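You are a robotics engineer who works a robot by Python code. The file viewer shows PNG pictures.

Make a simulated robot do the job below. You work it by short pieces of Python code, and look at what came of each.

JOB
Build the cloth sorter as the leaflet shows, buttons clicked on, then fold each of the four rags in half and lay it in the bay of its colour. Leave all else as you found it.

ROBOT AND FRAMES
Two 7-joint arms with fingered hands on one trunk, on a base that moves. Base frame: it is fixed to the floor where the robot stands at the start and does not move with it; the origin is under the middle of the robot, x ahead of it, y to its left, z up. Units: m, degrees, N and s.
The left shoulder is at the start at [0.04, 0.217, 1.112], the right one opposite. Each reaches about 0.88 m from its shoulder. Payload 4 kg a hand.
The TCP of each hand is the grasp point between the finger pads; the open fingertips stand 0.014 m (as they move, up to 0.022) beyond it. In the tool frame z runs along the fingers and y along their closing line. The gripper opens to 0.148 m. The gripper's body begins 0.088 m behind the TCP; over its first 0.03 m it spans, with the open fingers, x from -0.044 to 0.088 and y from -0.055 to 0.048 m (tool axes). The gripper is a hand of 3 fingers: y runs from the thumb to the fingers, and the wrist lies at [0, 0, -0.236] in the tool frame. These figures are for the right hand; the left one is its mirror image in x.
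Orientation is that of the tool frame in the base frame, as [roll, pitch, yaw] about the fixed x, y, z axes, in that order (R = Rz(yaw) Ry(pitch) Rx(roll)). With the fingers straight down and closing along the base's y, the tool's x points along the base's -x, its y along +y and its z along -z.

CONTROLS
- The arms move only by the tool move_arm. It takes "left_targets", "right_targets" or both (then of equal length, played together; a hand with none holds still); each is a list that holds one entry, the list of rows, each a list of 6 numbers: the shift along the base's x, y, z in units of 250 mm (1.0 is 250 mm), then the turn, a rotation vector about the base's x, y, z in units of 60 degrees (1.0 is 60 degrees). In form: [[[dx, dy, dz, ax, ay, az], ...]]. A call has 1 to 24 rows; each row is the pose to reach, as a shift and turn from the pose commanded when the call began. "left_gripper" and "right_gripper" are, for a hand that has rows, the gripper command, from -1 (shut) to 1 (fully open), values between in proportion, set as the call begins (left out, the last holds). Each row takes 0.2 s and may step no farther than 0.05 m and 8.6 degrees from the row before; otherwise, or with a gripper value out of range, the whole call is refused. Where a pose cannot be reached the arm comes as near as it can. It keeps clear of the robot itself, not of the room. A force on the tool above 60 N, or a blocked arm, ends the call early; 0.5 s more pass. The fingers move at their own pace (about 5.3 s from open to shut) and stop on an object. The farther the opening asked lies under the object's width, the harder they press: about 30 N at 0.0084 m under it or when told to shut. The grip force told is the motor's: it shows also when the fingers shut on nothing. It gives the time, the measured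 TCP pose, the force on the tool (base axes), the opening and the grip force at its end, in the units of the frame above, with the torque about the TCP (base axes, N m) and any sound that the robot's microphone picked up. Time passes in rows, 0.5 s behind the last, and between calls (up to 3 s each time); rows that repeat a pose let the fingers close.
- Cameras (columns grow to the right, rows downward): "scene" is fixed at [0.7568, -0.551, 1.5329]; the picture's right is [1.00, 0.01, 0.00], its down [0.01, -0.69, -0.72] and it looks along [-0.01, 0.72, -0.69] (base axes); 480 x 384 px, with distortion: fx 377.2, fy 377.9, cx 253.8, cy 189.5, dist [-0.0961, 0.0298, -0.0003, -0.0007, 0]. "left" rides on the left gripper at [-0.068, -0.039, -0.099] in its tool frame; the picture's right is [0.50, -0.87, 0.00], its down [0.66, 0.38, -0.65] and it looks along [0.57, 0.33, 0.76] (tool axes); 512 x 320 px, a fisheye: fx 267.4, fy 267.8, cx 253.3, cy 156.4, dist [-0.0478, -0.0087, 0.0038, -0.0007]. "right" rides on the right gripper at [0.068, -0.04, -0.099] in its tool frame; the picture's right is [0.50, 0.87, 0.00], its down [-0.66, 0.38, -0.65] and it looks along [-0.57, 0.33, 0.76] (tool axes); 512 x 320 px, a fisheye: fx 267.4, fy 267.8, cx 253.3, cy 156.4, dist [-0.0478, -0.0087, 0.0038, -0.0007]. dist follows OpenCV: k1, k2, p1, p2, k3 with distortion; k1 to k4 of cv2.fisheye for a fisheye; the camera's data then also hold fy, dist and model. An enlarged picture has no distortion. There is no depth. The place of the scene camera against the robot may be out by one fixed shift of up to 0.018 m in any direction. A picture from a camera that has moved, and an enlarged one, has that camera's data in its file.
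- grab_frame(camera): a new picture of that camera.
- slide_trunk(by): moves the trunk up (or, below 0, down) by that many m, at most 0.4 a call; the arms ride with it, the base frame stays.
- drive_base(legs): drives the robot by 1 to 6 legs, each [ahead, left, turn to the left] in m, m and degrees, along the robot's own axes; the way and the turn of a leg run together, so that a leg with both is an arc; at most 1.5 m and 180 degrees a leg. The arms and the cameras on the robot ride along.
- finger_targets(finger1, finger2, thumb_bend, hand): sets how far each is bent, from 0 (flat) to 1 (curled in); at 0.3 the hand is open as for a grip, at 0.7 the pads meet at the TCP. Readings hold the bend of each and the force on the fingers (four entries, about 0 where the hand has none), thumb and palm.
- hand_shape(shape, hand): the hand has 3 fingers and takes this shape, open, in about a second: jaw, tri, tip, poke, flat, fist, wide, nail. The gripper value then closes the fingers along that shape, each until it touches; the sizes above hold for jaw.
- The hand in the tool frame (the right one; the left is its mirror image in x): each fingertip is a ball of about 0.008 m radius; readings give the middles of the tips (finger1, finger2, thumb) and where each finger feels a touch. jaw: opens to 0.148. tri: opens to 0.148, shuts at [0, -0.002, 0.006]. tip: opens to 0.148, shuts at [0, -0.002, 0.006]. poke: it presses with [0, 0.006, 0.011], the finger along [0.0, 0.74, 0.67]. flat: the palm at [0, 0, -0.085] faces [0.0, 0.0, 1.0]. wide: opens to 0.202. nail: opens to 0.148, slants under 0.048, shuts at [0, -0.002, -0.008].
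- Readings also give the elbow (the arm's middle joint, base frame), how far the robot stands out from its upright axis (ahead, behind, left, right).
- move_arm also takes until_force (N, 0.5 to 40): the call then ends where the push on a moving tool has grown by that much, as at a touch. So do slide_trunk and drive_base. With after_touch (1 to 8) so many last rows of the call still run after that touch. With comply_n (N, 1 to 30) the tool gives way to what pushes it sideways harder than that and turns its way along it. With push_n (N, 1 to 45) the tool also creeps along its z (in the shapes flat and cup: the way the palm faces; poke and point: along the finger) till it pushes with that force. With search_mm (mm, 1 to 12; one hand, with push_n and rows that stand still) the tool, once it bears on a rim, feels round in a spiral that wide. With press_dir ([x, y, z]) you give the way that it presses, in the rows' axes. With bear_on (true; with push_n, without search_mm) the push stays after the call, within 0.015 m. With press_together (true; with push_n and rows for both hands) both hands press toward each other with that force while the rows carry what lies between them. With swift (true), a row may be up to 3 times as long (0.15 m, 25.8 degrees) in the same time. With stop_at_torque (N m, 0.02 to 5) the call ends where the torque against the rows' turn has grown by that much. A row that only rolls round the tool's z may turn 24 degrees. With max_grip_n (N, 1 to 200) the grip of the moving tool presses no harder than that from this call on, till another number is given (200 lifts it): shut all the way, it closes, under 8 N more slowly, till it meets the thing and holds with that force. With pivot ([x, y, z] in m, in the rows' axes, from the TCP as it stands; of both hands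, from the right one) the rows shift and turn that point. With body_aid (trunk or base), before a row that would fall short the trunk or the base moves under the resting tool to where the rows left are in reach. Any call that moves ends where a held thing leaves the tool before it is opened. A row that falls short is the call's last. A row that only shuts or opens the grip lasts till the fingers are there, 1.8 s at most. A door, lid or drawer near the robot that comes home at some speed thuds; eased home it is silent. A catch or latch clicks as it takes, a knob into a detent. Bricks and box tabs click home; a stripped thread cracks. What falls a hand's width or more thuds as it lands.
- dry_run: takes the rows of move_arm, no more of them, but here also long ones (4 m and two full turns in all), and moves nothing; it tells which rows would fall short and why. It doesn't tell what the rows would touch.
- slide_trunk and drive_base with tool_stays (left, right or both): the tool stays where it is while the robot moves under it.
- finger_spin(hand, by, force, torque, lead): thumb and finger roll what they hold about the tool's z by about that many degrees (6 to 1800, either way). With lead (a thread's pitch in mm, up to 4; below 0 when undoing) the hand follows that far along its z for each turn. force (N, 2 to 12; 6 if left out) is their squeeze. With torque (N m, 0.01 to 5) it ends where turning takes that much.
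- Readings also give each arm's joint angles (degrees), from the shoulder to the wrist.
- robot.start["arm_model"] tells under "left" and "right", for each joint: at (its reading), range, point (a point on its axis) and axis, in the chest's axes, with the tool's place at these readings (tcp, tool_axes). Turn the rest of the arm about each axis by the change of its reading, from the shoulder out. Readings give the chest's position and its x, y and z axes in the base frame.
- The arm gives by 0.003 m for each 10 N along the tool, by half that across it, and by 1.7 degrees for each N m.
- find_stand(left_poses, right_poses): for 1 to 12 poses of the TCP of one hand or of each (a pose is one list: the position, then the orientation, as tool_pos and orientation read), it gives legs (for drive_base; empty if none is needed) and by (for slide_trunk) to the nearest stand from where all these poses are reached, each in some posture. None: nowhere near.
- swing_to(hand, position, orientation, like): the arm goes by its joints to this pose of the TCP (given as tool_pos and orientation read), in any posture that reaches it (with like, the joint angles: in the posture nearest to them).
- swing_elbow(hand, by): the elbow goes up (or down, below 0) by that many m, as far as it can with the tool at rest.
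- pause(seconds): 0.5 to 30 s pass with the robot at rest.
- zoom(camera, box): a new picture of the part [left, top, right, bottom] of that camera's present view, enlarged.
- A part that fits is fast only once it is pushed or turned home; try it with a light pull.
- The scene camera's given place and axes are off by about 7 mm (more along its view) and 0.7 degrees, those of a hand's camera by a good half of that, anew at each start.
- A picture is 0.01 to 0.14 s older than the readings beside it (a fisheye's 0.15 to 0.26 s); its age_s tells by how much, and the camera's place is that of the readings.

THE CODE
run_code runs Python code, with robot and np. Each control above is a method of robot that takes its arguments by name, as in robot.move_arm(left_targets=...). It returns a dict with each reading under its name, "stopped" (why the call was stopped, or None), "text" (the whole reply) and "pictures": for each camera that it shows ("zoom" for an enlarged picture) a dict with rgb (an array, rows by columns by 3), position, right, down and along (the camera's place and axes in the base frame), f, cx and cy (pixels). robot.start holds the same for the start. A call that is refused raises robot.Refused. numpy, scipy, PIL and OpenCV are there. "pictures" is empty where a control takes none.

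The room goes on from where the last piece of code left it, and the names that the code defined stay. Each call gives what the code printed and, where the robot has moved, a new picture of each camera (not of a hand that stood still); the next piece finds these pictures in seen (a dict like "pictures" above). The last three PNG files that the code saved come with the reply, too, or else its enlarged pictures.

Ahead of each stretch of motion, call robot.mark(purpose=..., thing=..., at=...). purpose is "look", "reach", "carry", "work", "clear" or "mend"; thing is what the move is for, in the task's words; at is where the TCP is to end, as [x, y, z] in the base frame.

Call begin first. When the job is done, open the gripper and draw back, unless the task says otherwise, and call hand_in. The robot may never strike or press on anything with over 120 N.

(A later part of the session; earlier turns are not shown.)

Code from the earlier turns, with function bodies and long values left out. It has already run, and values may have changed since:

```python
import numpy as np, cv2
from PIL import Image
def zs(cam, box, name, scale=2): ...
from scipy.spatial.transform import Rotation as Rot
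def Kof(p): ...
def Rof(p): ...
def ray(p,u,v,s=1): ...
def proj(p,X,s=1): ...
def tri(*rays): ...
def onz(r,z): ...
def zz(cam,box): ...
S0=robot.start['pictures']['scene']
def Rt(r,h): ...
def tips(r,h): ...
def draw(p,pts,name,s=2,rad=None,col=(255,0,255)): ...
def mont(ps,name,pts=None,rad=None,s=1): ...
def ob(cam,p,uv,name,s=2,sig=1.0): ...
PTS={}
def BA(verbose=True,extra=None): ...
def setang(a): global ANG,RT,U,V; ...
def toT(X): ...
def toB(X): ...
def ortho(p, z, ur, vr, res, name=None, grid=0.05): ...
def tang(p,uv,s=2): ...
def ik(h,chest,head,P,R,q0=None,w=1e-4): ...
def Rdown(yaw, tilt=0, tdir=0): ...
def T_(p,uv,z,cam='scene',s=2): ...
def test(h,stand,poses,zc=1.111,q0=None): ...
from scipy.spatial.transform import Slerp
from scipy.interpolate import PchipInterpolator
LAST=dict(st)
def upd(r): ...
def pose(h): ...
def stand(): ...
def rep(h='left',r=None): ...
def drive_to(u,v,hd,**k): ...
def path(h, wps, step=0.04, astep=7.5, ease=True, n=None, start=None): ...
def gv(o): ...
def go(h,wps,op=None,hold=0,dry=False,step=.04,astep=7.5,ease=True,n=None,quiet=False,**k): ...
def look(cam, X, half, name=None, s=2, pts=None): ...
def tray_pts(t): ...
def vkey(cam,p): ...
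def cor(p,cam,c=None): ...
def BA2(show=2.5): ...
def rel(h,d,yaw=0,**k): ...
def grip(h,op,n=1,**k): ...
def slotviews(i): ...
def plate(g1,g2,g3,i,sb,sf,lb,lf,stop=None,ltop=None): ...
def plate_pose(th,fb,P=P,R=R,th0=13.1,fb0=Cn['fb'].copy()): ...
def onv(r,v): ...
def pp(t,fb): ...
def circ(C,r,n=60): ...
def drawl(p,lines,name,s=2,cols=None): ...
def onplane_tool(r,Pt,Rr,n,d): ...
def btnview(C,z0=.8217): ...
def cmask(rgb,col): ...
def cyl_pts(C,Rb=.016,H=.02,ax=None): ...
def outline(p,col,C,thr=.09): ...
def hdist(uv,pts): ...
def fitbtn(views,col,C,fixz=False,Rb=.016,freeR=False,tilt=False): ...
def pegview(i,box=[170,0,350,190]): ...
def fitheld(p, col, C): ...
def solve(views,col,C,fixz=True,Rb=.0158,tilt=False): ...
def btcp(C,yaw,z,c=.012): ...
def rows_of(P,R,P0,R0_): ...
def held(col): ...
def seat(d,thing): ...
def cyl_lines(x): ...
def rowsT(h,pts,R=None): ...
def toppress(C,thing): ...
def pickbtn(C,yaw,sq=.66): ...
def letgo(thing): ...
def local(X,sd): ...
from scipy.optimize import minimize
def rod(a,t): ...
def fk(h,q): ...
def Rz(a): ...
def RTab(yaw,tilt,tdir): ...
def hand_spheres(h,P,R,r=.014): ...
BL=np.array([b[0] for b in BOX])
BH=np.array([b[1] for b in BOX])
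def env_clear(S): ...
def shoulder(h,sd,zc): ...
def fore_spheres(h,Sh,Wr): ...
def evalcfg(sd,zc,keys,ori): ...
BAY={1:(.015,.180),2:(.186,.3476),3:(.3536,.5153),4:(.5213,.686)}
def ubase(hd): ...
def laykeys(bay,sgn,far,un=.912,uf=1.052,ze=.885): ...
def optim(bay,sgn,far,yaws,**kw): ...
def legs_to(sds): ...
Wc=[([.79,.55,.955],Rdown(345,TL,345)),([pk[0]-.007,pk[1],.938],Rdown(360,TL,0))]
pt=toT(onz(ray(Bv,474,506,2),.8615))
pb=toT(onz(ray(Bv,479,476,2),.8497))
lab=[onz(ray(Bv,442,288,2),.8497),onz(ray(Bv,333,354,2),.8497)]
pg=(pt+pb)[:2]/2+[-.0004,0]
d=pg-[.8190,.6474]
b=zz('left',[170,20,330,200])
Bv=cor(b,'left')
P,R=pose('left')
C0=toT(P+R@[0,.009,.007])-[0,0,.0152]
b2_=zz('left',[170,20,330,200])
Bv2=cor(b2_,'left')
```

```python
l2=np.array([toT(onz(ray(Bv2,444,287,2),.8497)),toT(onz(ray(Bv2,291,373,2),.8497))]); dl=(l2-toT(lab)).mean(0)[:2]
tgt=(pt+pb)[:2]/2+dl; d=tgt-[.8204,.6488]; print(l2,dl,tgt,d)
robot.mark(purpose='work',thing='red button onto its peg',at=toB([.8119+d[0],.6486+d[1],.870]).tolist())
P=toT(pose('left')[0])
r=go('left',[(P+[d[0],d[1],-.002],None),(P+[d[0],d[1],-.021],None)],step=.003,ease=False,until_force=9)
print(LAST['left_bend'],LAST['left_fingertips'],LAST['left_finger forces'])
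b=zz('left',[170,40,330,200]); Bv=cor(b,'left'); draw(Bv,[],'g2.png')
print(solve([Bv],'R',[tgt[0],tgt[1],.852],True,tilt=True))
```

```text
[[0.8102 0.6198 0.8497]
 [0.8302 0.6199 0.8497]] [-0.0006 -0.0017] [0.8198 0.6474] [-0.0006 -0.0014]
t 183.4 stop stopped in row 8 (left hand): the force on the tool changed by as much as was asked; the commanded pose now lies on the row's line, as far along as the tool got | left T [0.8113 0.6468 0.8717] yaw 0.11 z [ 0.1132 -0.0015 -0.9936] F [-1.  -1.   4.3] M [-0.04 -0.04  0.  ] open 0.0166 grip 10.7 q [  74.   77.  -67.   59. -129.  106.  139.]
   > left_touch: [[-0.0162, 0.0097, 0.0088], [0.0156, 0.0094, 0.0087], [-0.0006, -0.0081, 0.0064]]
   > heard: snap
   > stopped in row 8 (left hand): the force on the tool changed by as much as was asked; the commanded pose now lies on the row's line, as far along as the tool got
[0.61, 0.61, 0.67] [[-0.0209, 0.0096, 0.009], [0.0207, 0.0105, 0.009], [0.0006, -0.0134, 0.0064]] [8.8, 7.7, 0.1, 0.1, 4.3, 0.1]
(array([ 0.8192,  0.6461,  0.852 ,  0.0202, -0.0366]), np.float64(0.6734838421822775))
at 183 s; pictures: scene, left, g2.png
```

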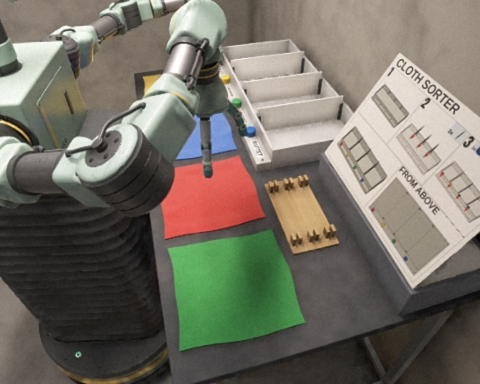

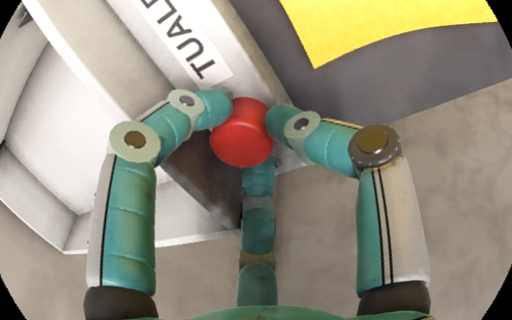

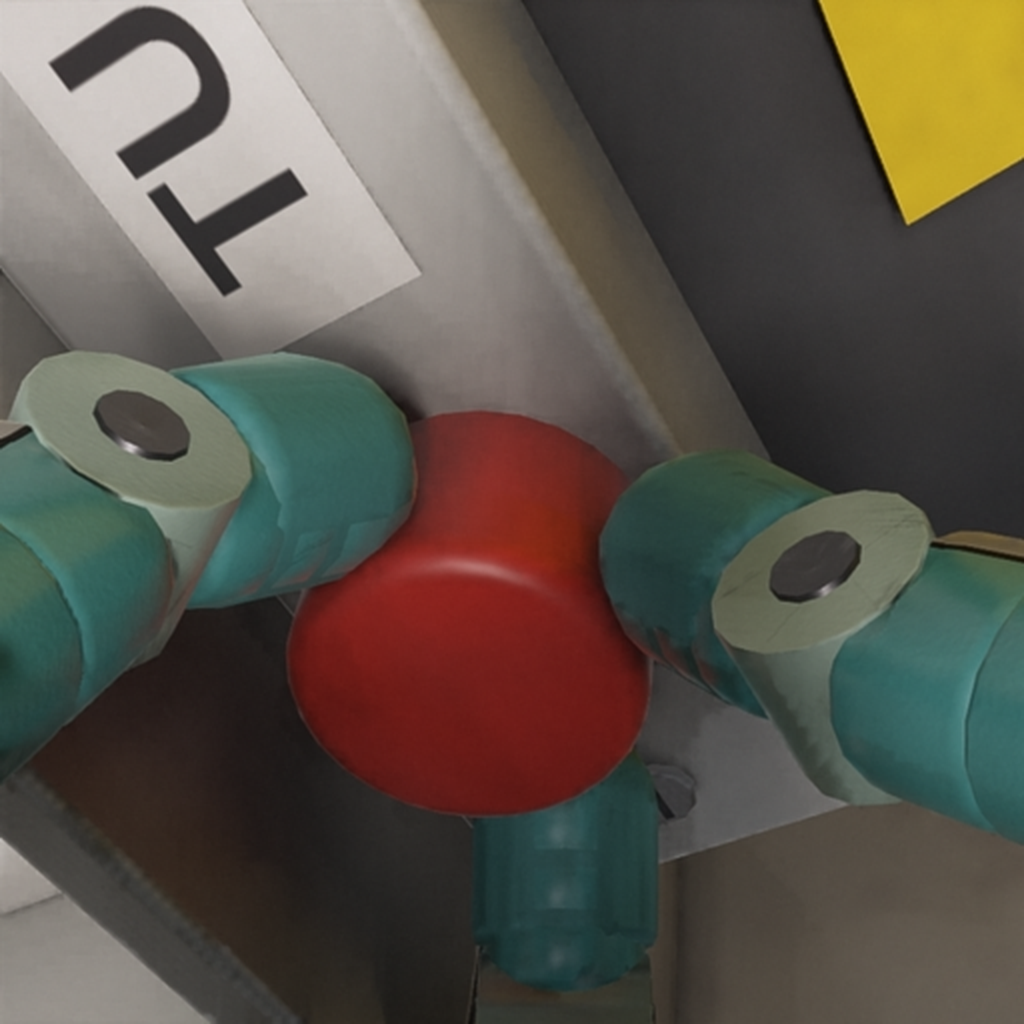

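```python
r=rel('left',[0,-.0003,.0045],n=2,hold=2); print(LAST.get('left_mean force'),LAST['left_finger forces'])
if LAST['left_mean force'][2]<-1.8: letgo('red button')
Sc=cor(S0,'scene')
im=ortho(Sc,.826,(.47,.82),(-.52,.72),.001,'o1.png',grid=.05); raw=ortho(Sc,.826,(.47,.80),(-.52,.72),.001,None,grid=0)
RAG={}
for col in 'YBRG':
    m=(cmask(raw,col)>.1).astype(np.uint8); cs,_=cv2.findContours(m,cv2.RETR_EXTERNAL,cv2.CHAIN_APPROX_NONE); c=max(cs,key=cv2.contourArea)[:,0]
    uv=np.c_[.80-c[:,1]*.001,.72-c[:,0]*.001]; cn=[uv[np.argmax(uv@d)] for d in ([-1,1],[-1,-1],[1,-1],[1,1])]
    M=cv2.moments(c); cen=np.array([.80-M['m01']/M['m00']*.001,.72-M['m10']/M['m00']*.001]); RAG[col]=(cen,np.array(cn))
    print(col,'centre',cen,'area',M['m00']*1e-6,'corners',np.array(cn).round(3).tolist())
```

```text
t 184.4 stop None | left T [0.8118 0.647  0.8731] yaw 0.11 z [ 0.1011 -0.0016 -0.9949] F [-0.4 -0.7 -3.6] M [-0.11  0.03  0.01] open 0.0171 grip 8.2 q [  74.   77.  -68.   58. -130.  107.  138.]
   > left_touch: [[-0.0157, 0.009, 0.0102], [0.0149, 0.0087, 0.0096], [0.0001, -0.0081, 0.0068]]
[-0.13, -1.0, -2.78] [7.3, 6.1, 0.0, 0.1, 2.3, 0.0]
t 186.0 stop None | left T [0.8033 0.6467 0.9073] yaw 0.10 z [ 0.1045  0.0002 -0.9945] F [ 0.4 -0.1 -0.8] M [0.03 0.03 0.  ] open 0.0506 grip 0.1 q [  79.   78.  -68.   61. -134.  114.  136.]
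Y centre [0.6448 0.5243] area 0.0655485 corners [[0.529, 0.659], [0.51, 0.408], [0.755, 0.39], [0.767, 0.651]]
B centre [0.6453 0.2399] area 0.0634845 corners [[0.522, 0.371], [0.518, 0.119], [0.765, 0.115], [0.763, 0.368]]
R centre [ 0.6468 -0.0421] area 0.0660945 corners [[0.515, 0.087], [0.519, -0.168], [0.769, -0.167], [0.768, 0.088]]
G centre [ 0.6476 -0.3283] area 0.06269849999999999 corners [[0.524, -0.197], [0.516, -0.445], [0.762, -0.456], [0.772, -0.207]]
at 186 s; pictures: scene, left, o1.png
```

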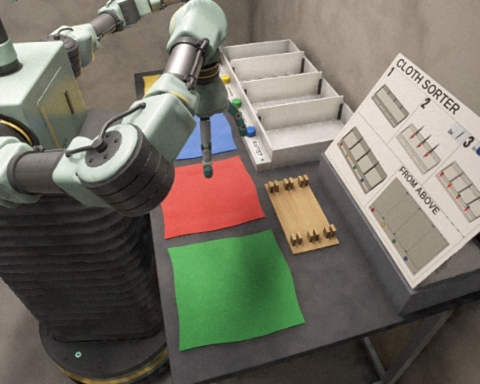

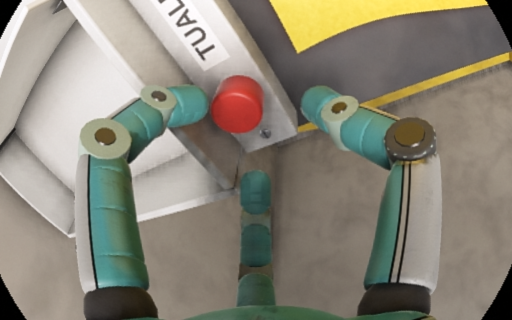

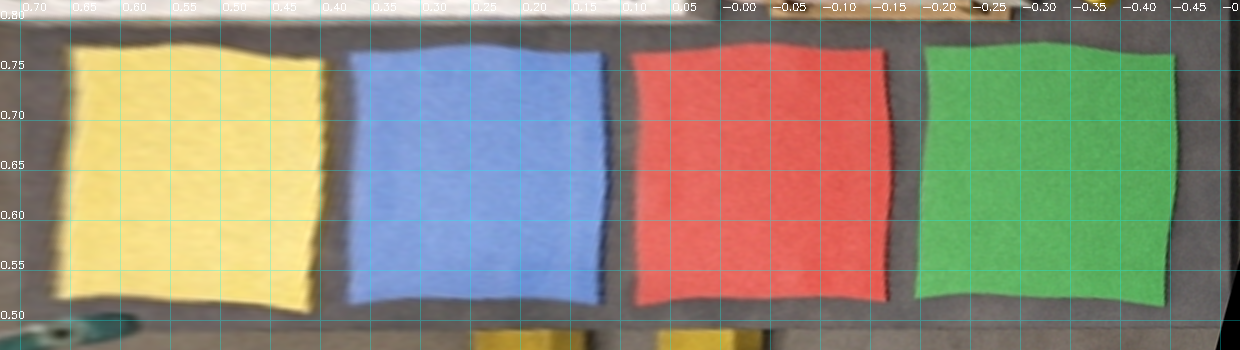

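```python
def resample(fL,fR,smax,step=.04,astep=7.5,ease=True,n=None):
    # f(s)->(P base, Rotation); equal-effort sampling of both hands
    s=np.linspace(0,smax,400); (PL,RL),(PR,RR)=fL(s),fR(s)
    e=np.max([np.linalg.norm(np.diff(PL,axis=0),axis=1)/step,np.linalg.norm(np.diff(PR,axis=0),axis=1)/step,np.degrees((RL[1:]*RL[:-1].inv()).magnitude())/astep,np.degrees((RR[1:]*RR[:-1].inv()).magnitude())/astep],axis=0)+1e-6
    c=np.r_[0,np.cumsum(e)]; N=n or int(np.ceil(c[-1]+(1.4 if ease and c[-1]>2 else 0)))
    w=np.ones(N)
    if ease and N>=4: w[0]=.5; w[-1]=.35; w[-2]=.75
    t=np.interp(np.cumsum(w)/w.sum()*c[-1],c,s); return fL(t),fR(t)
def track(h,wps):
    P0,R0_=pose(h); Ps=[toT(P0)]+[np.array(w[0],float) for w in wps]; Rs=[R0_]
    for w in wps: Rs.append(Rs[-1] if w[1] is None else w[1])
    s=np.arange(len(Ps)); f=PchipInterpolator(s,Ps); g=Slerp(s,Rot.from_matrix(np.array(Rs)))
    return lambda t:(toB(f(t)),g(np.clip(t,0,s[-1])))
def play(L,R_,op=None,hold=0,dry=False,quiet=False,**k):
    D={'left':L,'right':R_}; st_={h:pose(h) for h in D}
    if hold: D={h:(np.r_[P,[P[-1]]*hold],Rot.concatenate([R]+[R[-1]]*hold)) for h,(P,R) in D.items()}
    N=len(D['left'][0])
    if dry:
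        idx=np.unique(np.linspace(0,N-1,min(24,N)).round().astype(int))
        r=robot.dry_run(**{h+'_targets':[rows_of(D[h][0][idx],D[h][1][idx],*st_[h])] for h in D}); print(N,'rows:',[l for l in r['text'].split('\n') if 'fingertips at' not in l]); return r
    i=0; Lc_=int(np.ceil(N/np.ceil(N/24)))
    while i<N:
        a={h+'_targets':[rows_of(D[h][0][i:i+Lc_],D[h][1][i:i+Lc_],*st_[h])] for h in D}
        if op is not None and i==0: a.update({h+'_gripper':gv(op) for h in D})
        r=upd(robot.move_arm(**a,**k)); i+=Lc_
        if r['stopped']: break
        if i<N: st_={h:(D[h][0][i-1],D[h][1][i-1].as_matrix()) for h in D}
    if not quiet: rep('left',r); rep('right',r)
    return r
def go2(WL,WR,step=.04,astep=7.5,ease=True,n=None,**k):
    L,R_=resample(track('left',WL),track('right',WR),len(WL),step,astep,ease,n); return play(L,R_,**k)
SP=.155
def pinchpts(col,z,rot):
    c=RAG[col][0]; a=np.radians(rot); eu=np.array([np.cos(a),np.sin(a)]); ev=np.array([-np.sin(a),np.cos(a)])
    c=c-eu*.0085    # ridge forms 8.5 mm toward the thumb, which is on the far side
    return np.r_[c+ev*SP/2,z],np.r_[c-ev*SP/2,z]
RAG['B']=(np.array([.6445,.2415]),RAG['B'][1]); rot=-.5
PL,PR=pinchpts('B',.865,rot); Rp=Rdown(180+rot)
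WL=[([.785,.62,.94],Rdown(340)),([.72,.50,.96],Rdown(270)),([.66,.37,.93],Rdown(205)),(PL,Rp)]
WR=[([.65,-.11,1.055],Rdown(90)),([.645,0,1.01],Rdown(130)),([.64,.115,.94],Rdown(167)),(PR,Rp)]
go2(WL+[(PL-[0,0,.026],None)],WR+[(PR-[0,0,.026],None)],dry=True)
```

```text
27 rows: ['every row is in reach']
at 186 s; pictures: scene
```

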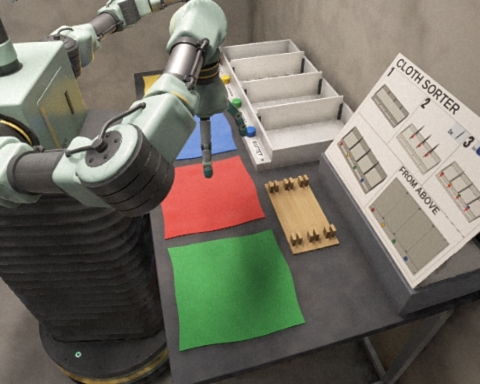

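```python
UC=.986
def laykeys2(bay):
    a,b=BAY[bay]
    return [([UC+SP/2,a+dv,z],[UC-SP/2,a+dv,z]) for dv,z in ((.075,1.025),(.028,.95),(.065,.915),(.104,.882))]
def optim2(bay,sd=None,zc=None,x0=None):
    K=laykeys2(bay)
    def un(x):
        s_=[ubase(x[1]),x[0],x[1]] if sd is None else sd; return s_,(x[2] if zc is None else zc),{'left':(90+x[7],x[3],x[4]),'right':(90+x[8],x[5],x[6])}
    def cost(x):
        s_,z_,ori=un(x); o=evalcfg(s_,z_,K,ori); pen=lambda v:np.sum(np.maximum(v,0)**2)
        return 1e5*(pen(o[:,:2]-.62)+pen(.03-o[:,2])+2*pen(.012-o[:,3:])+10*pen(x[0]-.445))+(x[3]**2+x[5]**2)/1000+((z_-1.111)*8)**2+(x[7]**2+x[8]**2)/300
    x0=np.array([min(BAY[bay][0],.44),-11,1.12,38,-28,32,40,0,-5]); sc=np.array([.05,8,.04,8,10,8,10,10,10])
    r=minimize(lambda y:cost(x0+y*sc),np.zeros(9),method='BFGS',options=dict(maxiter=80,eps=1e-3))
    s_,z_,ori=un(x0+r.x*sc); o=evalcfg(s_,z_,K,ori)
    print('bay',bay,'cost %.1f'%r.fun,'stand',np.round(s_,3),'zc %.3f'%z_,'L',np.round(ori['left']),'R',np.round(ori['right'])); print(o.round(3))
    return s_,z_,ori
sd,zc,ORI=optim2(1,stand(),LAST['chest position'][2])
def pairW(states):
    # state: centre, axis angle, tilt fraction
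    WL=[];WR=[]
    for c,phi,f in states:
        e=np.array([np.cos(np.radians(phi)),np.sin(np.radians(phi)),0])*SP/2
        for W_,h,sg in ((WL,'left',1),(WR,'right',-1)):
            y,t,d=ORI[h]; W_.append((np.array(c)+sg*e,Rdown(90+phi+(y-90)*f,t*f,d+phi*.5)))
    return WL,WR
a=BAY[1][0]
S=[([.636,.2415,.98],89.5,0),([.70,.195,1.03],62,.25),([.80,.14,1.035],33,.55),([.91,.10,1.03],10,.85),([UC,a+.075,1.025],0,1),([UC,a+.028,.95],0,1),([UC,a+.065,.915],0,1),([UC,a+.104,.882],0,1)]
CL,CR=pairW(S)
go2(WL+[(PL-[0,0,.026],None)]+CL,WR+[(PR-[0,0,.026],None)]+CR,dry=True)
```

```text
bay 1 cost 2.7 stand [  0.247   0.056 -11.8  ] zc 1.112 L [ 91.  39. -29.] R [82. 31. 48.]
[[0.618 0.62  0.03  0.116 0.124]
 [0.62  0.6   0.03  0.047 0.043]
 [0.612 0.607 0.03  0.047 0.025]
 [0.608 0.618 0.03  0.012 0.012]]
49 rows: ['every row is in reach']
at 186 s; pictures: scene
```

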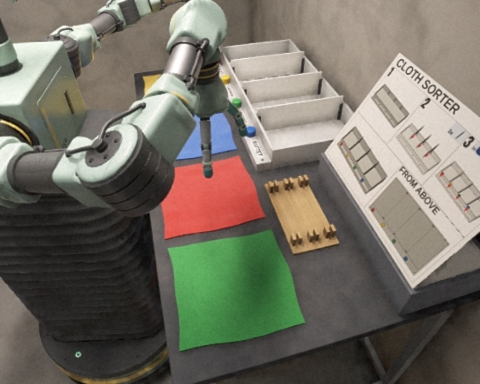

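```python
robot.mark(purpose='reach',thing='blue rag',at=toB(PL-[0,0,.026]).tolist())
PLh=PL.copy(); PRh=PR.copy(); PLh[2]=PRh[2]=.852
WL[-1]=(PLh,Rp); WR[-1]=(PRh,Rp)
r=go2(WL,WR,op=.055,astep=8.2,step=.045,max_grip_n=25)
print(LAST['left_fingertips'],LAST['right_fingertips'])
```

```text
t 192.1 stop None | left T [0.6363 0.3194 0.8531] yaw 179.60 z [-0.0035  0.     -1.    ] F [ 0.3  0.4 -0.1] M [-0.06  0.04  0.02] open 0.0535 grip 0.0 q [  81.   75.  -84.  136. -129.  109.   37.]
t 192.1 stop None | right T [0.6346 0.1635 0.8533] yaw 179.70 z [-0.0035 -0.0017 -1.    ] F [0.2 0.5 0.2] M [-0.07  0.01  0.01] open 0.0562 grip 0.0 q [  92.  -15.  -96.   88. -118.  100.   61.]
[[-0.0305, 0.0183, 0.0053], [0.0306, 0.0178, 0.0057], [-0.0002, -0.036, 0.0066]] [[0.0309, 0.0179, 0.0057], [-0.0309, 0.018, 0.0052], [0.0004, -0.0363, 0.0066]]
at 192 s; pictures: scene, right, left
```

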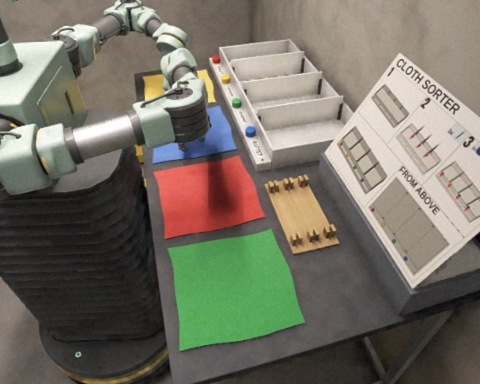

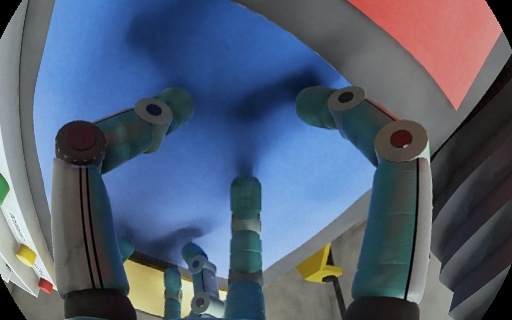

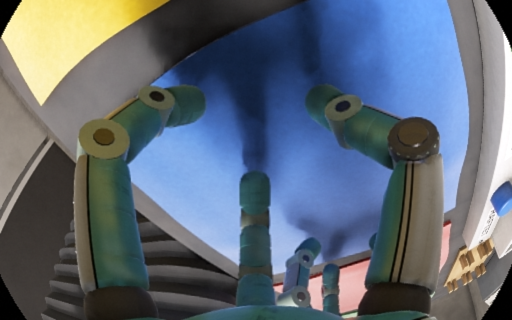

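```python
def still2(n,**k):
    r=upd(robot.move_arm(left_targets=[[[0]*6]*n],right_targets=[[[0]*6]*n],**k)); rep('left',r); rep('right',r); return r
def fing():
    for h in ('left','right'): print(h,LAST[h+'_fingertips'],LAST[h+'_finger forces'],LAST.get(h+'_mean force'))
P1=toT(pose('left')[0]); P2=toT(pose('right')[0])
rowsL=rowsT('left',[[PL[0],PL[1],z] for z in (.847,.843,.843,.843,.843,.843)]); rowsR=rowsT('right',[[PR[0],PR[1],z] for z in (.847,.843,.843,.843,.843,.843)])
r=upd(robot.move_arm(left_targets=[rowsL],right_targets=[rowsR],push_n=7)); rep('left'); rep('right'); fing()
if min(LAST['left_ft_force'][2],LAST['right_ft_force'][2])>4:
    robot.mark(purpose='work',thing='pinch up the blue rag',at=toB(PL-[0,0,.026]).tolist())
    r=still2(12,push_n=7,left_gripper=-1,right_gripper=-1); fing()
def handviews(box=[120,0,400,280]):
    a=zz('left',box); b=zz('right',box); Image.fromarray(np.hstack([cv2.resize(a['rgb'],None,fx=1.5,fy=1.5,interpolation=cv2.INTER_CUBIC),cv2.resize(b['rgb'],None,fx=1.5,fy=1.5,interpolation=cv2.INTER_CUBIC)])).save('hv.png'); return a,b
a,b=handviews()
```

```text
t 193.9 stop None | left T [0.6365 0.3188 0.8376] yaw 179.70 z [-0.0035  0.0018 -1.    ] F [0.6 1.3 6.6] M [0.04 0.13 0.03] open 0.0569 grip 0.1 q [  78.   75.  -85.  136. -131.  106.   39.]
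t 193.9 stop None | right T [0.6353 0.1638 0.8379] yaw 179.70 z [-0.0035 -0.0017 -1.    ] F [ 0.8 -0.4  8.1] M [-0.08  0.05  0.  ] open 0.0531 grip 0.0 q [  91.  -15.  -98.   88. -119.   98.   61.]
left [[-0.0305, 0.0183, 0.0053], [0.0306, 0.0178, 0.0057], [-0.0002, -0.0361, 0.0044]] [0.0, 0.0, 0.0, 0.0, 0.1, 0.1] [-0.01, 1.23, 5.93]
right [[0.0309, 0.0179, 0.0057], [-0.0309, 0.018, 0.0052], [0.0001, -0.0349, 0.0061]] [0.1, 0.1, 0.1, 0.1, 0.0, 0.0] [0.51, 0.27, 6.16]
t 198.7 stop None | left T [0.638  0.3177 0.838 ] yaw 179.50 z [ 0.0035 -0.0035 -1.    ] F [ 1.5 -1.6  7.5] M [-0.01 -0.03  0.  ] open 0.0164 grip 25.6 q [  78.   75.  -85.  136. -131.  106.   39.]
t 198.7 stop None | right T [0.6346 0.1647 0.8368] yaw 179.70 z [-0.0017  0.0018 -1.    ] F [1.3 2.4 7.1] M [-0.05  0.05  0.02] open 0.0185 grip 24.8 q [  91.  -15.  -98.   88. -119.   98.   61.]
left [[-0.008, 0.006, 0.0021], [0.0081, 0.006, 0.0025], [0.0001, -0.0093, 0.003]] [0.0, 0.0, 0.0, 0.1, 0.0, 0.0] [2.15, -1.92, 8.16]
right [[0.0119, 0.0093, 0.0019], [-0.0099, 0.0081, 0.0016], [-0.0001, -0.0046, 0.0019]] [0.0, 0.1, 0.0, 0.0, 0.0, 0.1] [-0.01, 2.69, 7.3]
at 199 s; pictures: scene, right, left, hv.png
```

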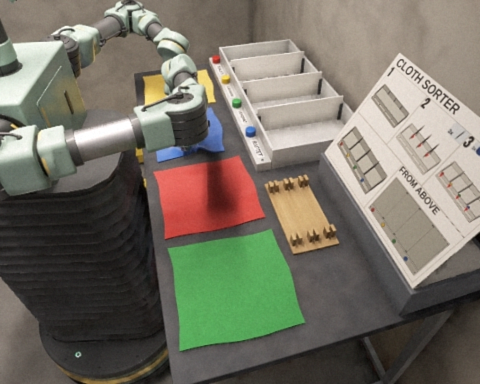

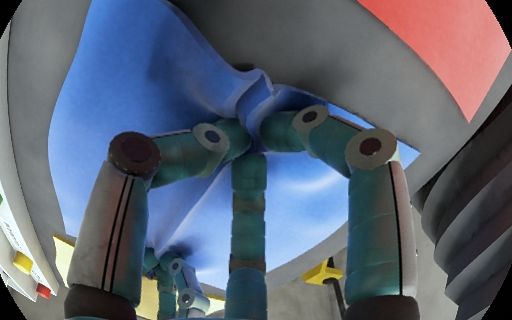

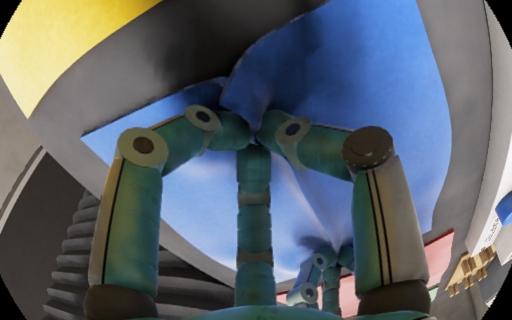

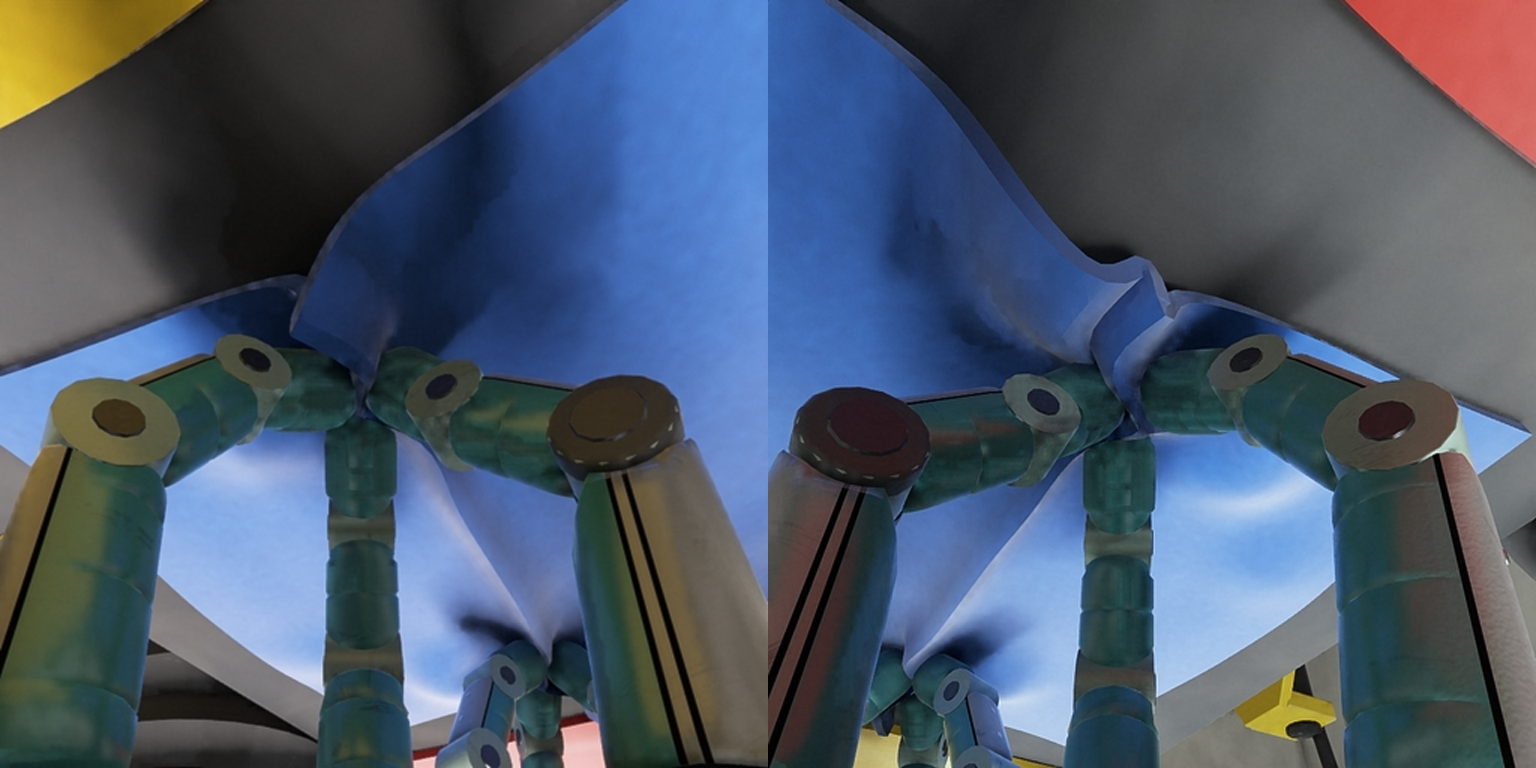

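```python
robot.mark(purpose='work',thing='fold the blue rag in half',at=toB([.636,.318,.99]).tolist())
SP=.151
CL,CR=pairW([([.636,.2415,.87],89.5,0),([.640,.2415,.995],89.5,0)])
r=go2(CL,CR,step=.022,hold=2); fing()
a,b=handviews([60,0,450,320])
s_=look('scene',[.65,.24,.92],55,'g1.png')
```

```text
t 201.2 stop None | left T [0.639  0.3182 0.992 ] yaw 179.50 z [-0.0035 -0.0017 -1.    ] F [ 0.2 -2.  -1. ] M [ 0.02  0.03 -0.01] open 0.0155 grip 25.0 q [ 100.   72.  -76.  132. -121.  134.   24.]
t 201.2 stop None | right T [0.6398 0.1656 0.992 ] yaw 179.20 z [-0.0035  0.0018 -1.    ] F [0.5 2.4 0.3] M [-0.05  0.04 -0.01] open 0.0155 grip 24.4 q [ 108.  -15.  -88.   83. -108.  109.   52.]
left [[-0.008, 0.006, 0.0021], [0.0081, 0.006, 0.0025], [-0.0007, -0.0088, 0.004]] [0.0, 0.0, 0.0, 0.0, 0.1, 0.0] [0.72, -2.09, -0.85]
right [[0.0119, 0.0093, 0.0019], [-0.0085, 0.0078, 0.0019], [0.0, -0.0048, 0.0028]] [0.0, 0.1, 0.0, 0.0, 0.0, 0.0] [-0.61, 2.73, 0.27]
at 202 s; pictures: scene, right, left, hv.png, g1.png
```

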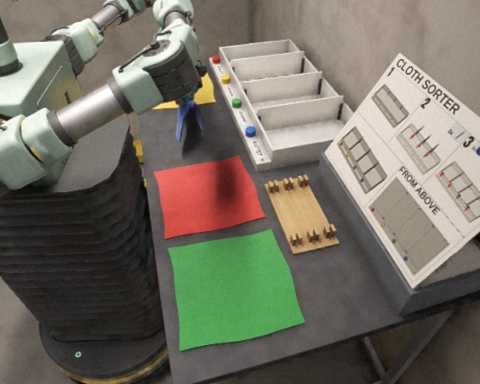

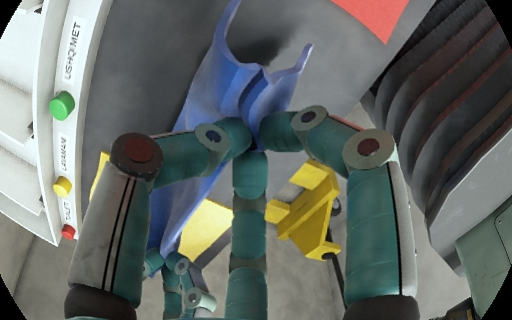

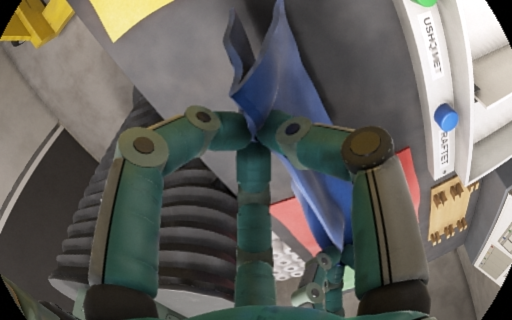

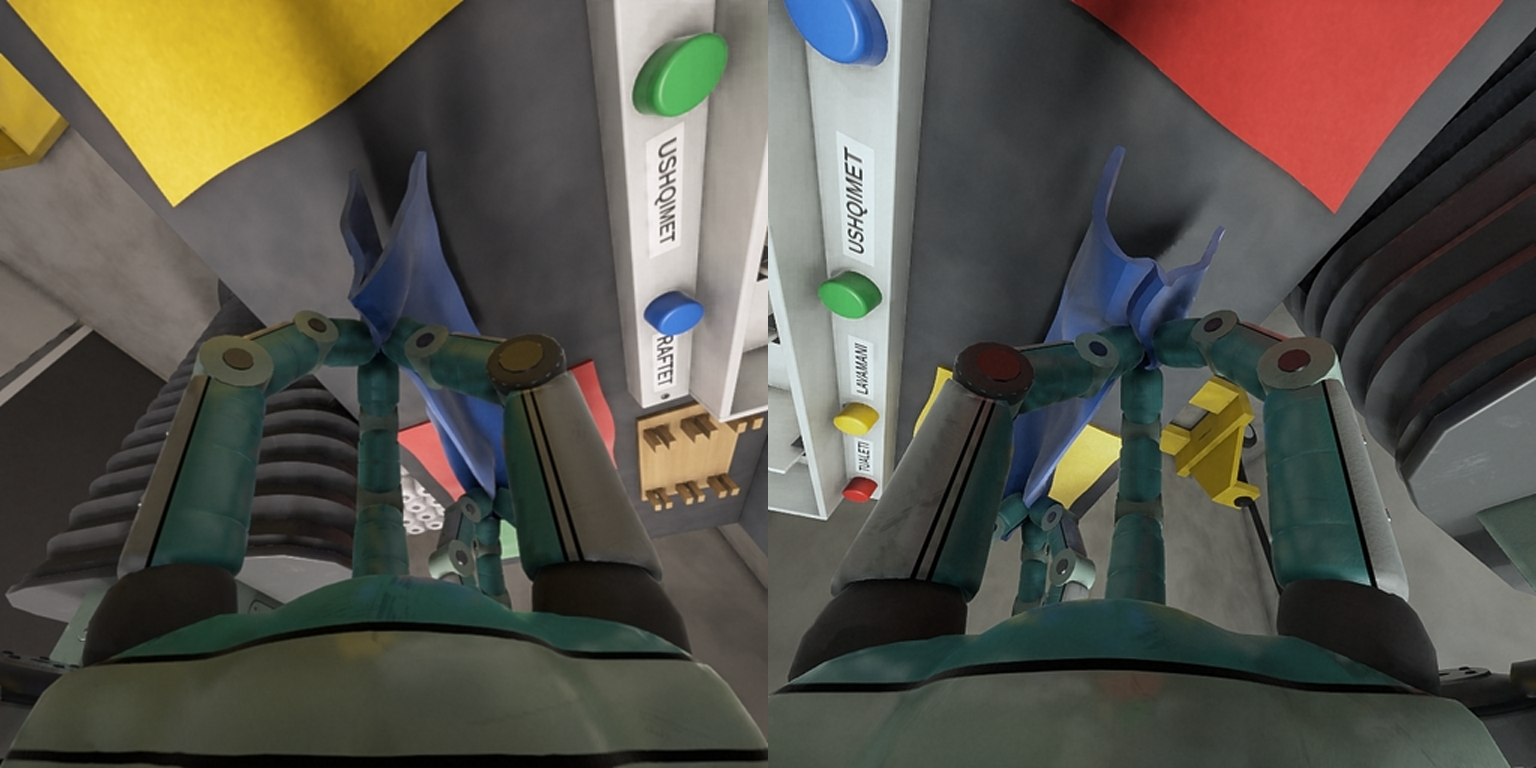

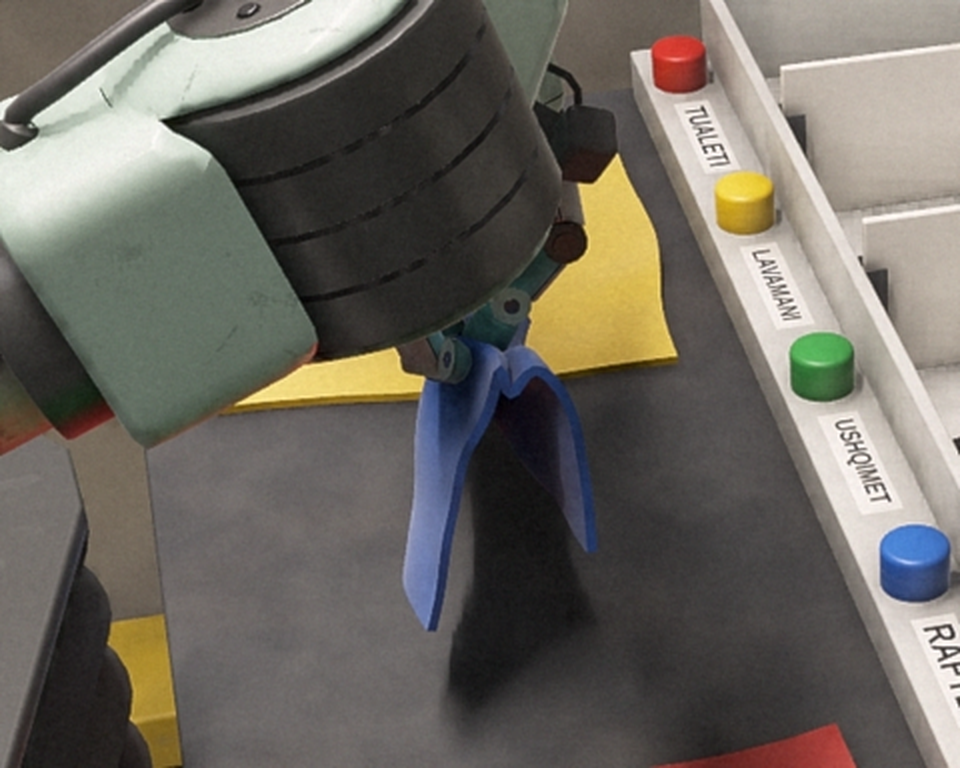

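```python
print(ORI,SP,UC,BAY,RAG)
print(stand()); rep('left'); rep('right')
r=robot.grab_frame(camera='scene')
from PIL import Image
Image.fromarray(r['pictures']['scene']['rgb']).resize((960,768),Image.LANCZOS).save('s.png')
```

```text
{'left': (np.float64(91.39723942714556), np.float64(39.21004681191352), np.float64(-29.250222289659142)), 'right': (np.float64(82.03795128834261), np.float64(30.658190109957985), np.float64(48.24891821118919))} 0.151 0.986 {1: (0.015, 0.18), 2: (0.186, 0.3476), 3: (0.3536, 0.5153), 4: (0.5213, 0.686)} {'Y': (array([0.6448, 0.5243]), array([[0.529, 0.659],
       [0.51 , 0.408],
       [0.755, 0.39 ],
       [0.767, 0.651]])), 'B': (array([0.6445, 0.2415]), array([[0.522, 0.371],
       [0.518, 0.119],
       [0.765, 0.115],
       [0.763, 0.368]])), 'R': (array([ 0.6468, -0.0421]), array([[ 0.515,  0.087],
       [ 0.519, -0.168],
       [ 0.769, -0.167],
       [ 0.768,  0.088]])), 'G': (array([ 0.6476, -0.3283]), array([[ 0.524, -0.197],
       [ 0.516, -0.445],
       [ 0.762, -0.456],
       [ 0.772, -0.207]]))}
[  0.247    0.0562 -11.8   ]
t 201.2 stop None | left T [0.639  0.3182 0.992 ] yaw 179.50 z [-0.0035 -0.0017 -1.    ] F [ 0.2 -2.  -1. ] M [ 0.02  0.03 -0.01] open 0.0155 grip 25.0 q [ 100.   72.  -76.  132. -121.  134.   24.]
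t 201.2 stop None | right T [0.6398 0.1656 0.992 ] yaw 179.20 z [-0.0035  0.0018 -1.    ] F [0.5 2.4 0.3] M [-0.05  0.04 -0.01] open 0.0155 grip 24.4 q [ 108.  -15.  -88.   83. -108.  109.   52.]
at 203 s; pictures: s.png
```

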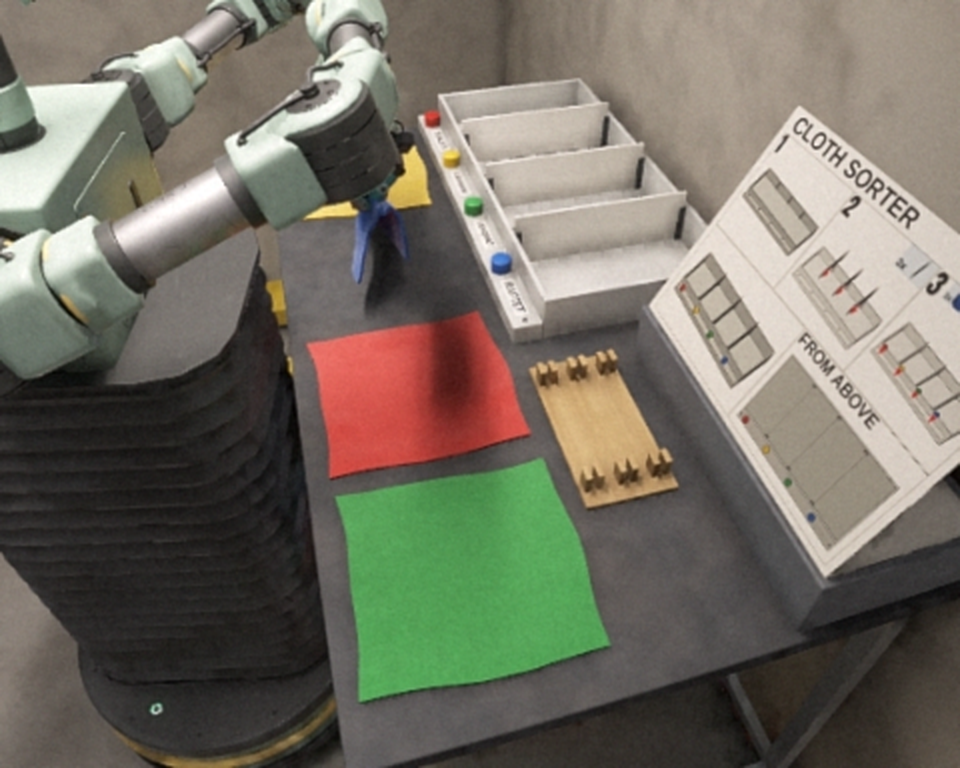

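```python
a=BAY[1][0]
S=[([.70,.195,1.03],62,.25),([.80,.14,1.035],33,.55),([.91,.10,1.03],10,.85),([UC,a+.075,1.025],0,1)]
CL,CR=pairW(S); go2(CL,CR,dry=True)
```

```text
16 rows: ['every row is in reach']
at 203 s; pictures: scene
```

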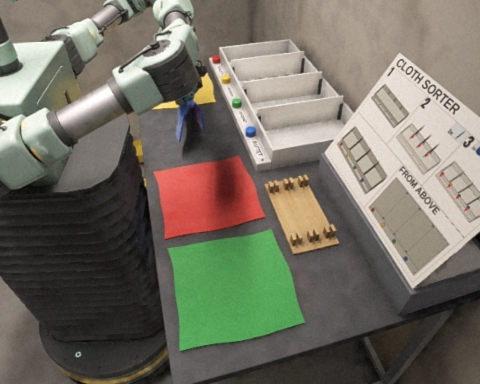

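```python
SP=.149
a=BAY[1][0]
S=[([.70,.195,1.035],62,.25),([.80,.135,1.045],33,.55),([.91,.10,1.04],10,.85),([UC,a+.08,1.02],0,1)]
CL,CR=pairW(S)
robot.mark(purpose='carry',thing='blue rag',at=[float(x) for x in toB(CR[-1][0])])
r=go2(CL,CR,hold=1)
a_,b_=handviews([0,0,512,320])
z=look('scene',[UC,.1,.93],70,'z.png',s=2)
```

```text
t 207.4 stop None | left T [1.061  0.0948 1.0189] yaw 85.38 z [ 0.5558 -0.3113 -0.7708] F [-3.4  0.3  0. ] M [-0.01 -0.09  0.06] open 0.0139 grip 25.6 q [  94.   25.  -78.   53. -124.   75.  -70.]
t 207.4 stop None | right T [0.9112 0.0946 1.0196] yaw 86.11 z [ 0.3337  0.3774 -0.8638] F [ 2.4 -0.5 -0.4] M [0.03 0.01 0.05] open 0.0146 grip 25.0 q [  95.   -9.  -72.   46. -122.   90.  114.]
at 208 s; pictures: scene, right, left, hv.png, z.png
```

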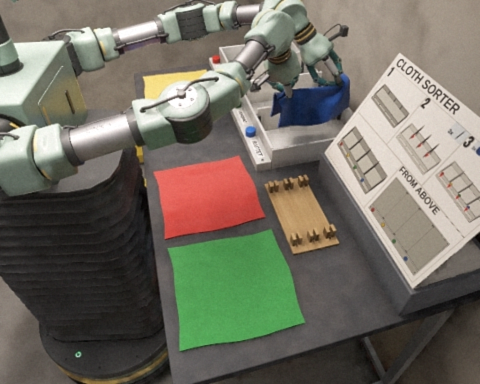

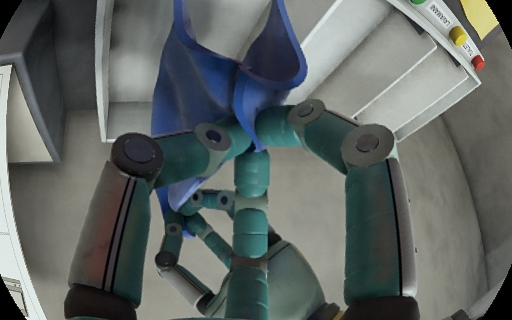

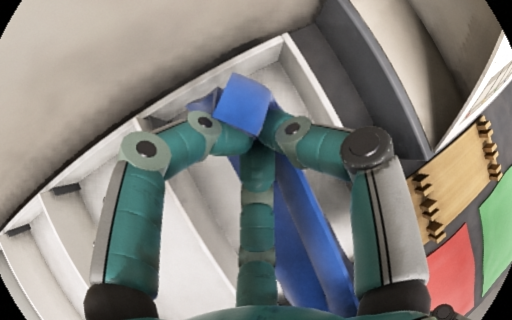

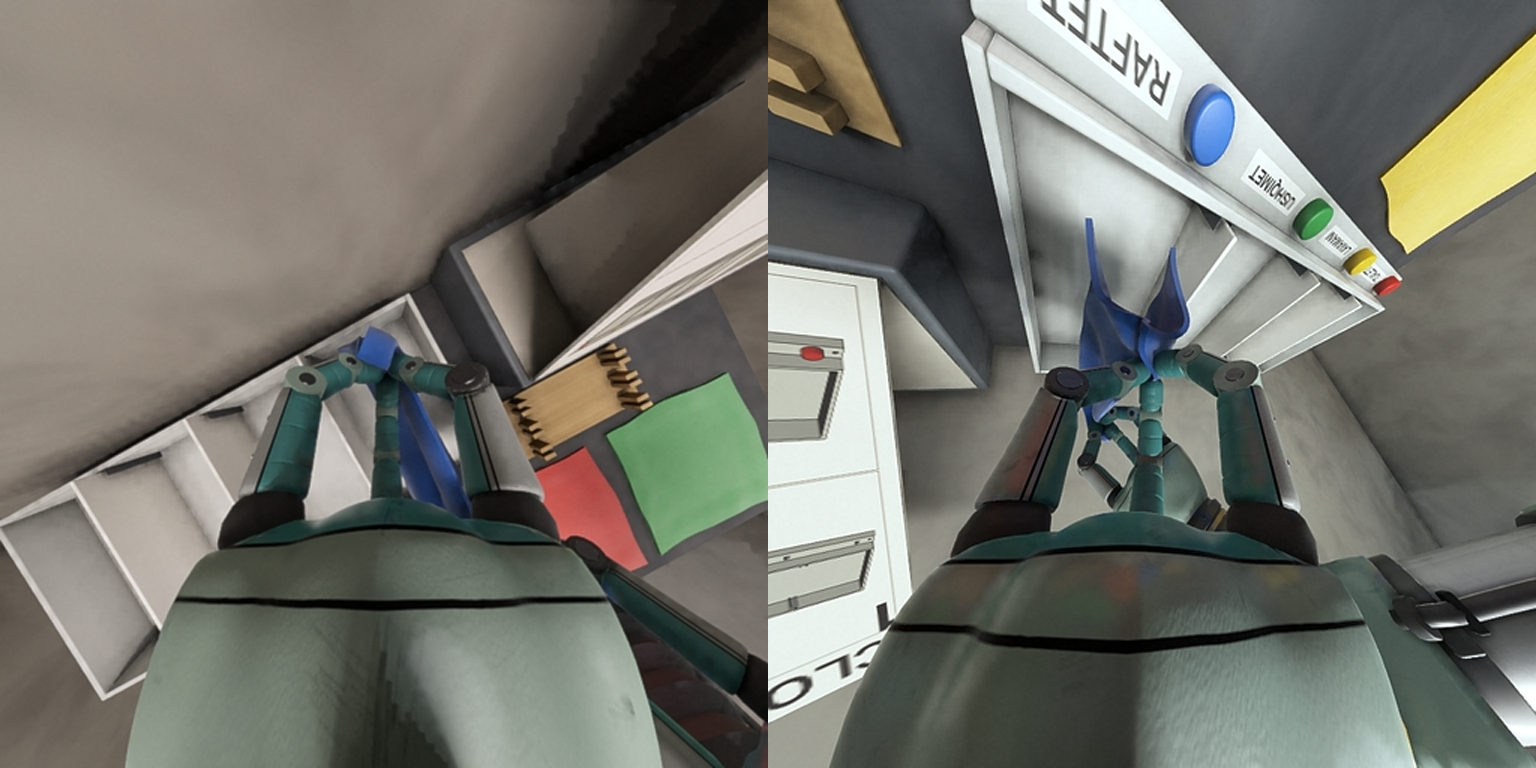

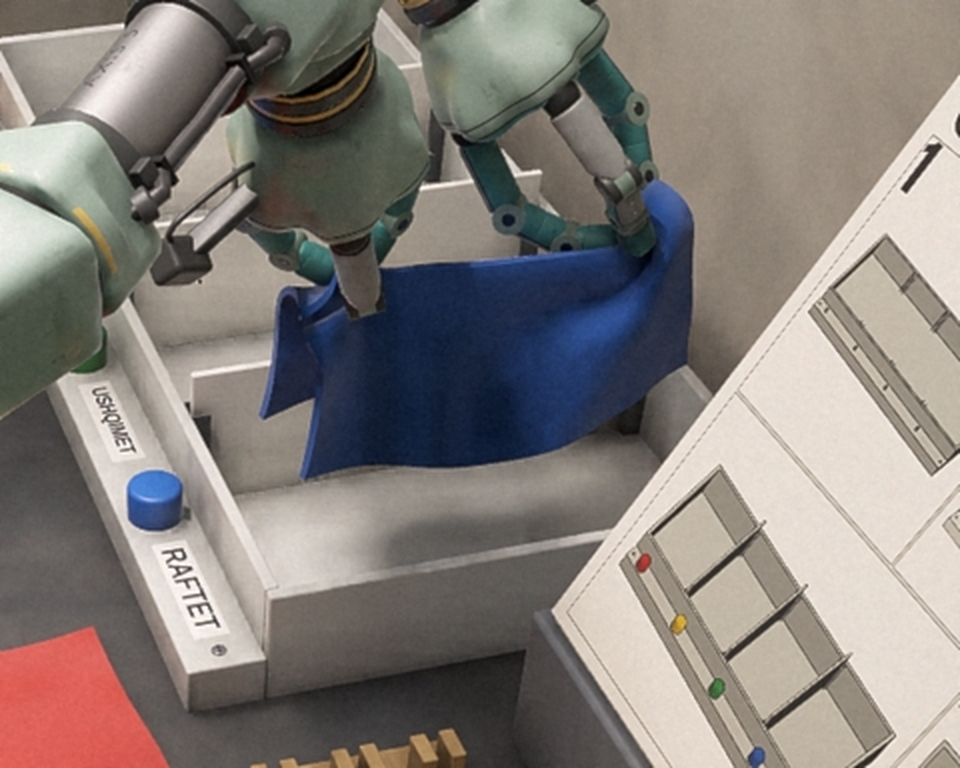

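```python
zc=cor(z,'scene'); bc=cor(b_,'right'); ac=cor(a_,'left')
for s_,h_ in (((305,477),(1088-768,219)),((262,416),(1173-768,248))):
    X,e=tri(ray(zc,*s_,s=2),ray(bc,*h_,s=1.5)); print(toT(X).round(4),e)
for nm,p in (('far low',(688,364)),('far top',(690,215)),('top',(655,183)),('mid low',(470,466)),('low2',(550,452)),('near top',(285,290))):
    print(nm,[toT(onv(ray(zc,*p,s=2),v)).round(3) if False else onv(ray(zc,*p,s=2),v).round(3) for v in (.06,.08,.10)])
```

```text
[0.8765 0.0586 0.9239] [0.0001, 0.0001]
[0.8754 0.1263 0.9183] [0.0004, 0.0004]
far low [array([1.09 , 0.06 , 0.955]), array([1.103, 0.08 , 0.94 ]), array([1.116, 0.1  , 0.926])]
far top [array([1.073, 0.06 , 1.044]), array([1.086, 0.08 , 1.031]), array([1.098, 0.1  , 1.019])]
top [array([1.05 , 0.06 , 1.064]), array([1.062, 0.08 , 1.052]), array([1.074, 0.1  , 1.041])]
mid low [array([0.971, 0.06 , 0.912]), array([0.981, 0.08 , 0.897]), array([0.99 , 0.1  , 0.881])]
low2 [array([1.017, 0.06 , 0.912]), array([1.028, 0.08 , 0.897]), array([1.039, 0.1  , 0.882])]
near top [array([0.861, 0.06 , 1.035]), array([0.868, 0.08 , 1.023]), array([0.875, 0.1  , 1.01 ])]
at 208 s; pictures: none, as the robot has not moved
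```

```python
def chk(S):
    CL,CR=pairW(S); sd=stand(); zc_=LAST['chest position'][2]
    o=evalcfg(sd,zc_,[(l[0],r_[0]) for l,r_ in zip(CL,CR)],ORI)
    for s,x in zip(S,o): print(np.round(s[0],3),x.round(3))
    return CL,CR
UC=.988
PA=[(.06,.98),(.04,.958),(.008,.948),(.006,.932),(.03,.92),(.06,.905),(.085,.892),(.104,.882),(.108,.875),(.104,.865),(.095,.86),(.112,.89)]
S=[([UC,a+dv,z_],0,1) for dv,z_ in PA]
CL,CR=chk(S)
print(np.c_[BL,BH].round(3))
go2(CL[:8],CR[:8],dry=True)
```

```text
[0.988 0.075 0.98 ] [0.614 0.614 0.026 0.089 0.081]
[0.988 0.055 0.958] [0.617 0.607 0.026 0.061 0.055]
[0.988 0.023 0.948] [0.624 0.601 0.026 0.037 0.038]
[0.988 0.021 0.932] [0.624 0.6   0.026 0.021 0.022]
[0.988 0.045 0.92 ] [0.618 0.604 0.026 0.024 0.016]
[0.988 0.075 0.905] [0.613 0.61  0.026 0.038 0.014]
[0.988 0.1   0.892] [0.609 0.617 0.026 0.031 0.018]
[0.988 0.119 0.882] [0.608 0.623 0.026 0.012 0.016]
[0.988 0.123 0.875] [0.608 0.625 0.026 0.006 0.011]
[0.988 0.119 0.865] [ 0.609  0.624  0.026 -0.001  0.003]
[0.988 0.11  0.86 ] [ 0.611  0.622  0.026  0.003 -0.   ]
[0.988 0.127 0.89 ] [0.606 0.625 0.026 0.004 0.021]
[[ 0.842  0.008  0.82   0.85   0.693  0.89 ]
 [ 1.139  0.008  0.82   1.146  0.693  0.89 ]
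 [ 0.842  0.008  0.82   1.146  0.015  0.89 ]
 [ 0.842  0.686  0.82   1.146  0.693  0.89 ]
 [ 0.798  0.008  0.82   0.842  0.693  0.85 ]
 [ 0.957 -0.5    0.82   1.3   -0.06   0.91 ]
 [ 0.851  0.18   0.82   1.138  0.186  0.913]
 [ 0.851  0.348  0.82   1.138  0.354  0.913]
 [ 0.851  0.515  0.82   1.138  0.521  0.913]
 [ 0.803  0.128  0.85   0.835  0.16   0.872]
 [ 0.803  0.296  0.85   0.835  0.328  0.872]
 [ 0.803  0.463  0.85   0.835  0.495  0.872]
 [ 0.803  0.631  0.85   0.835  0.663  0.872]]
8 rows: ['every row is in reach']
at 209 s; pictures: scene
```

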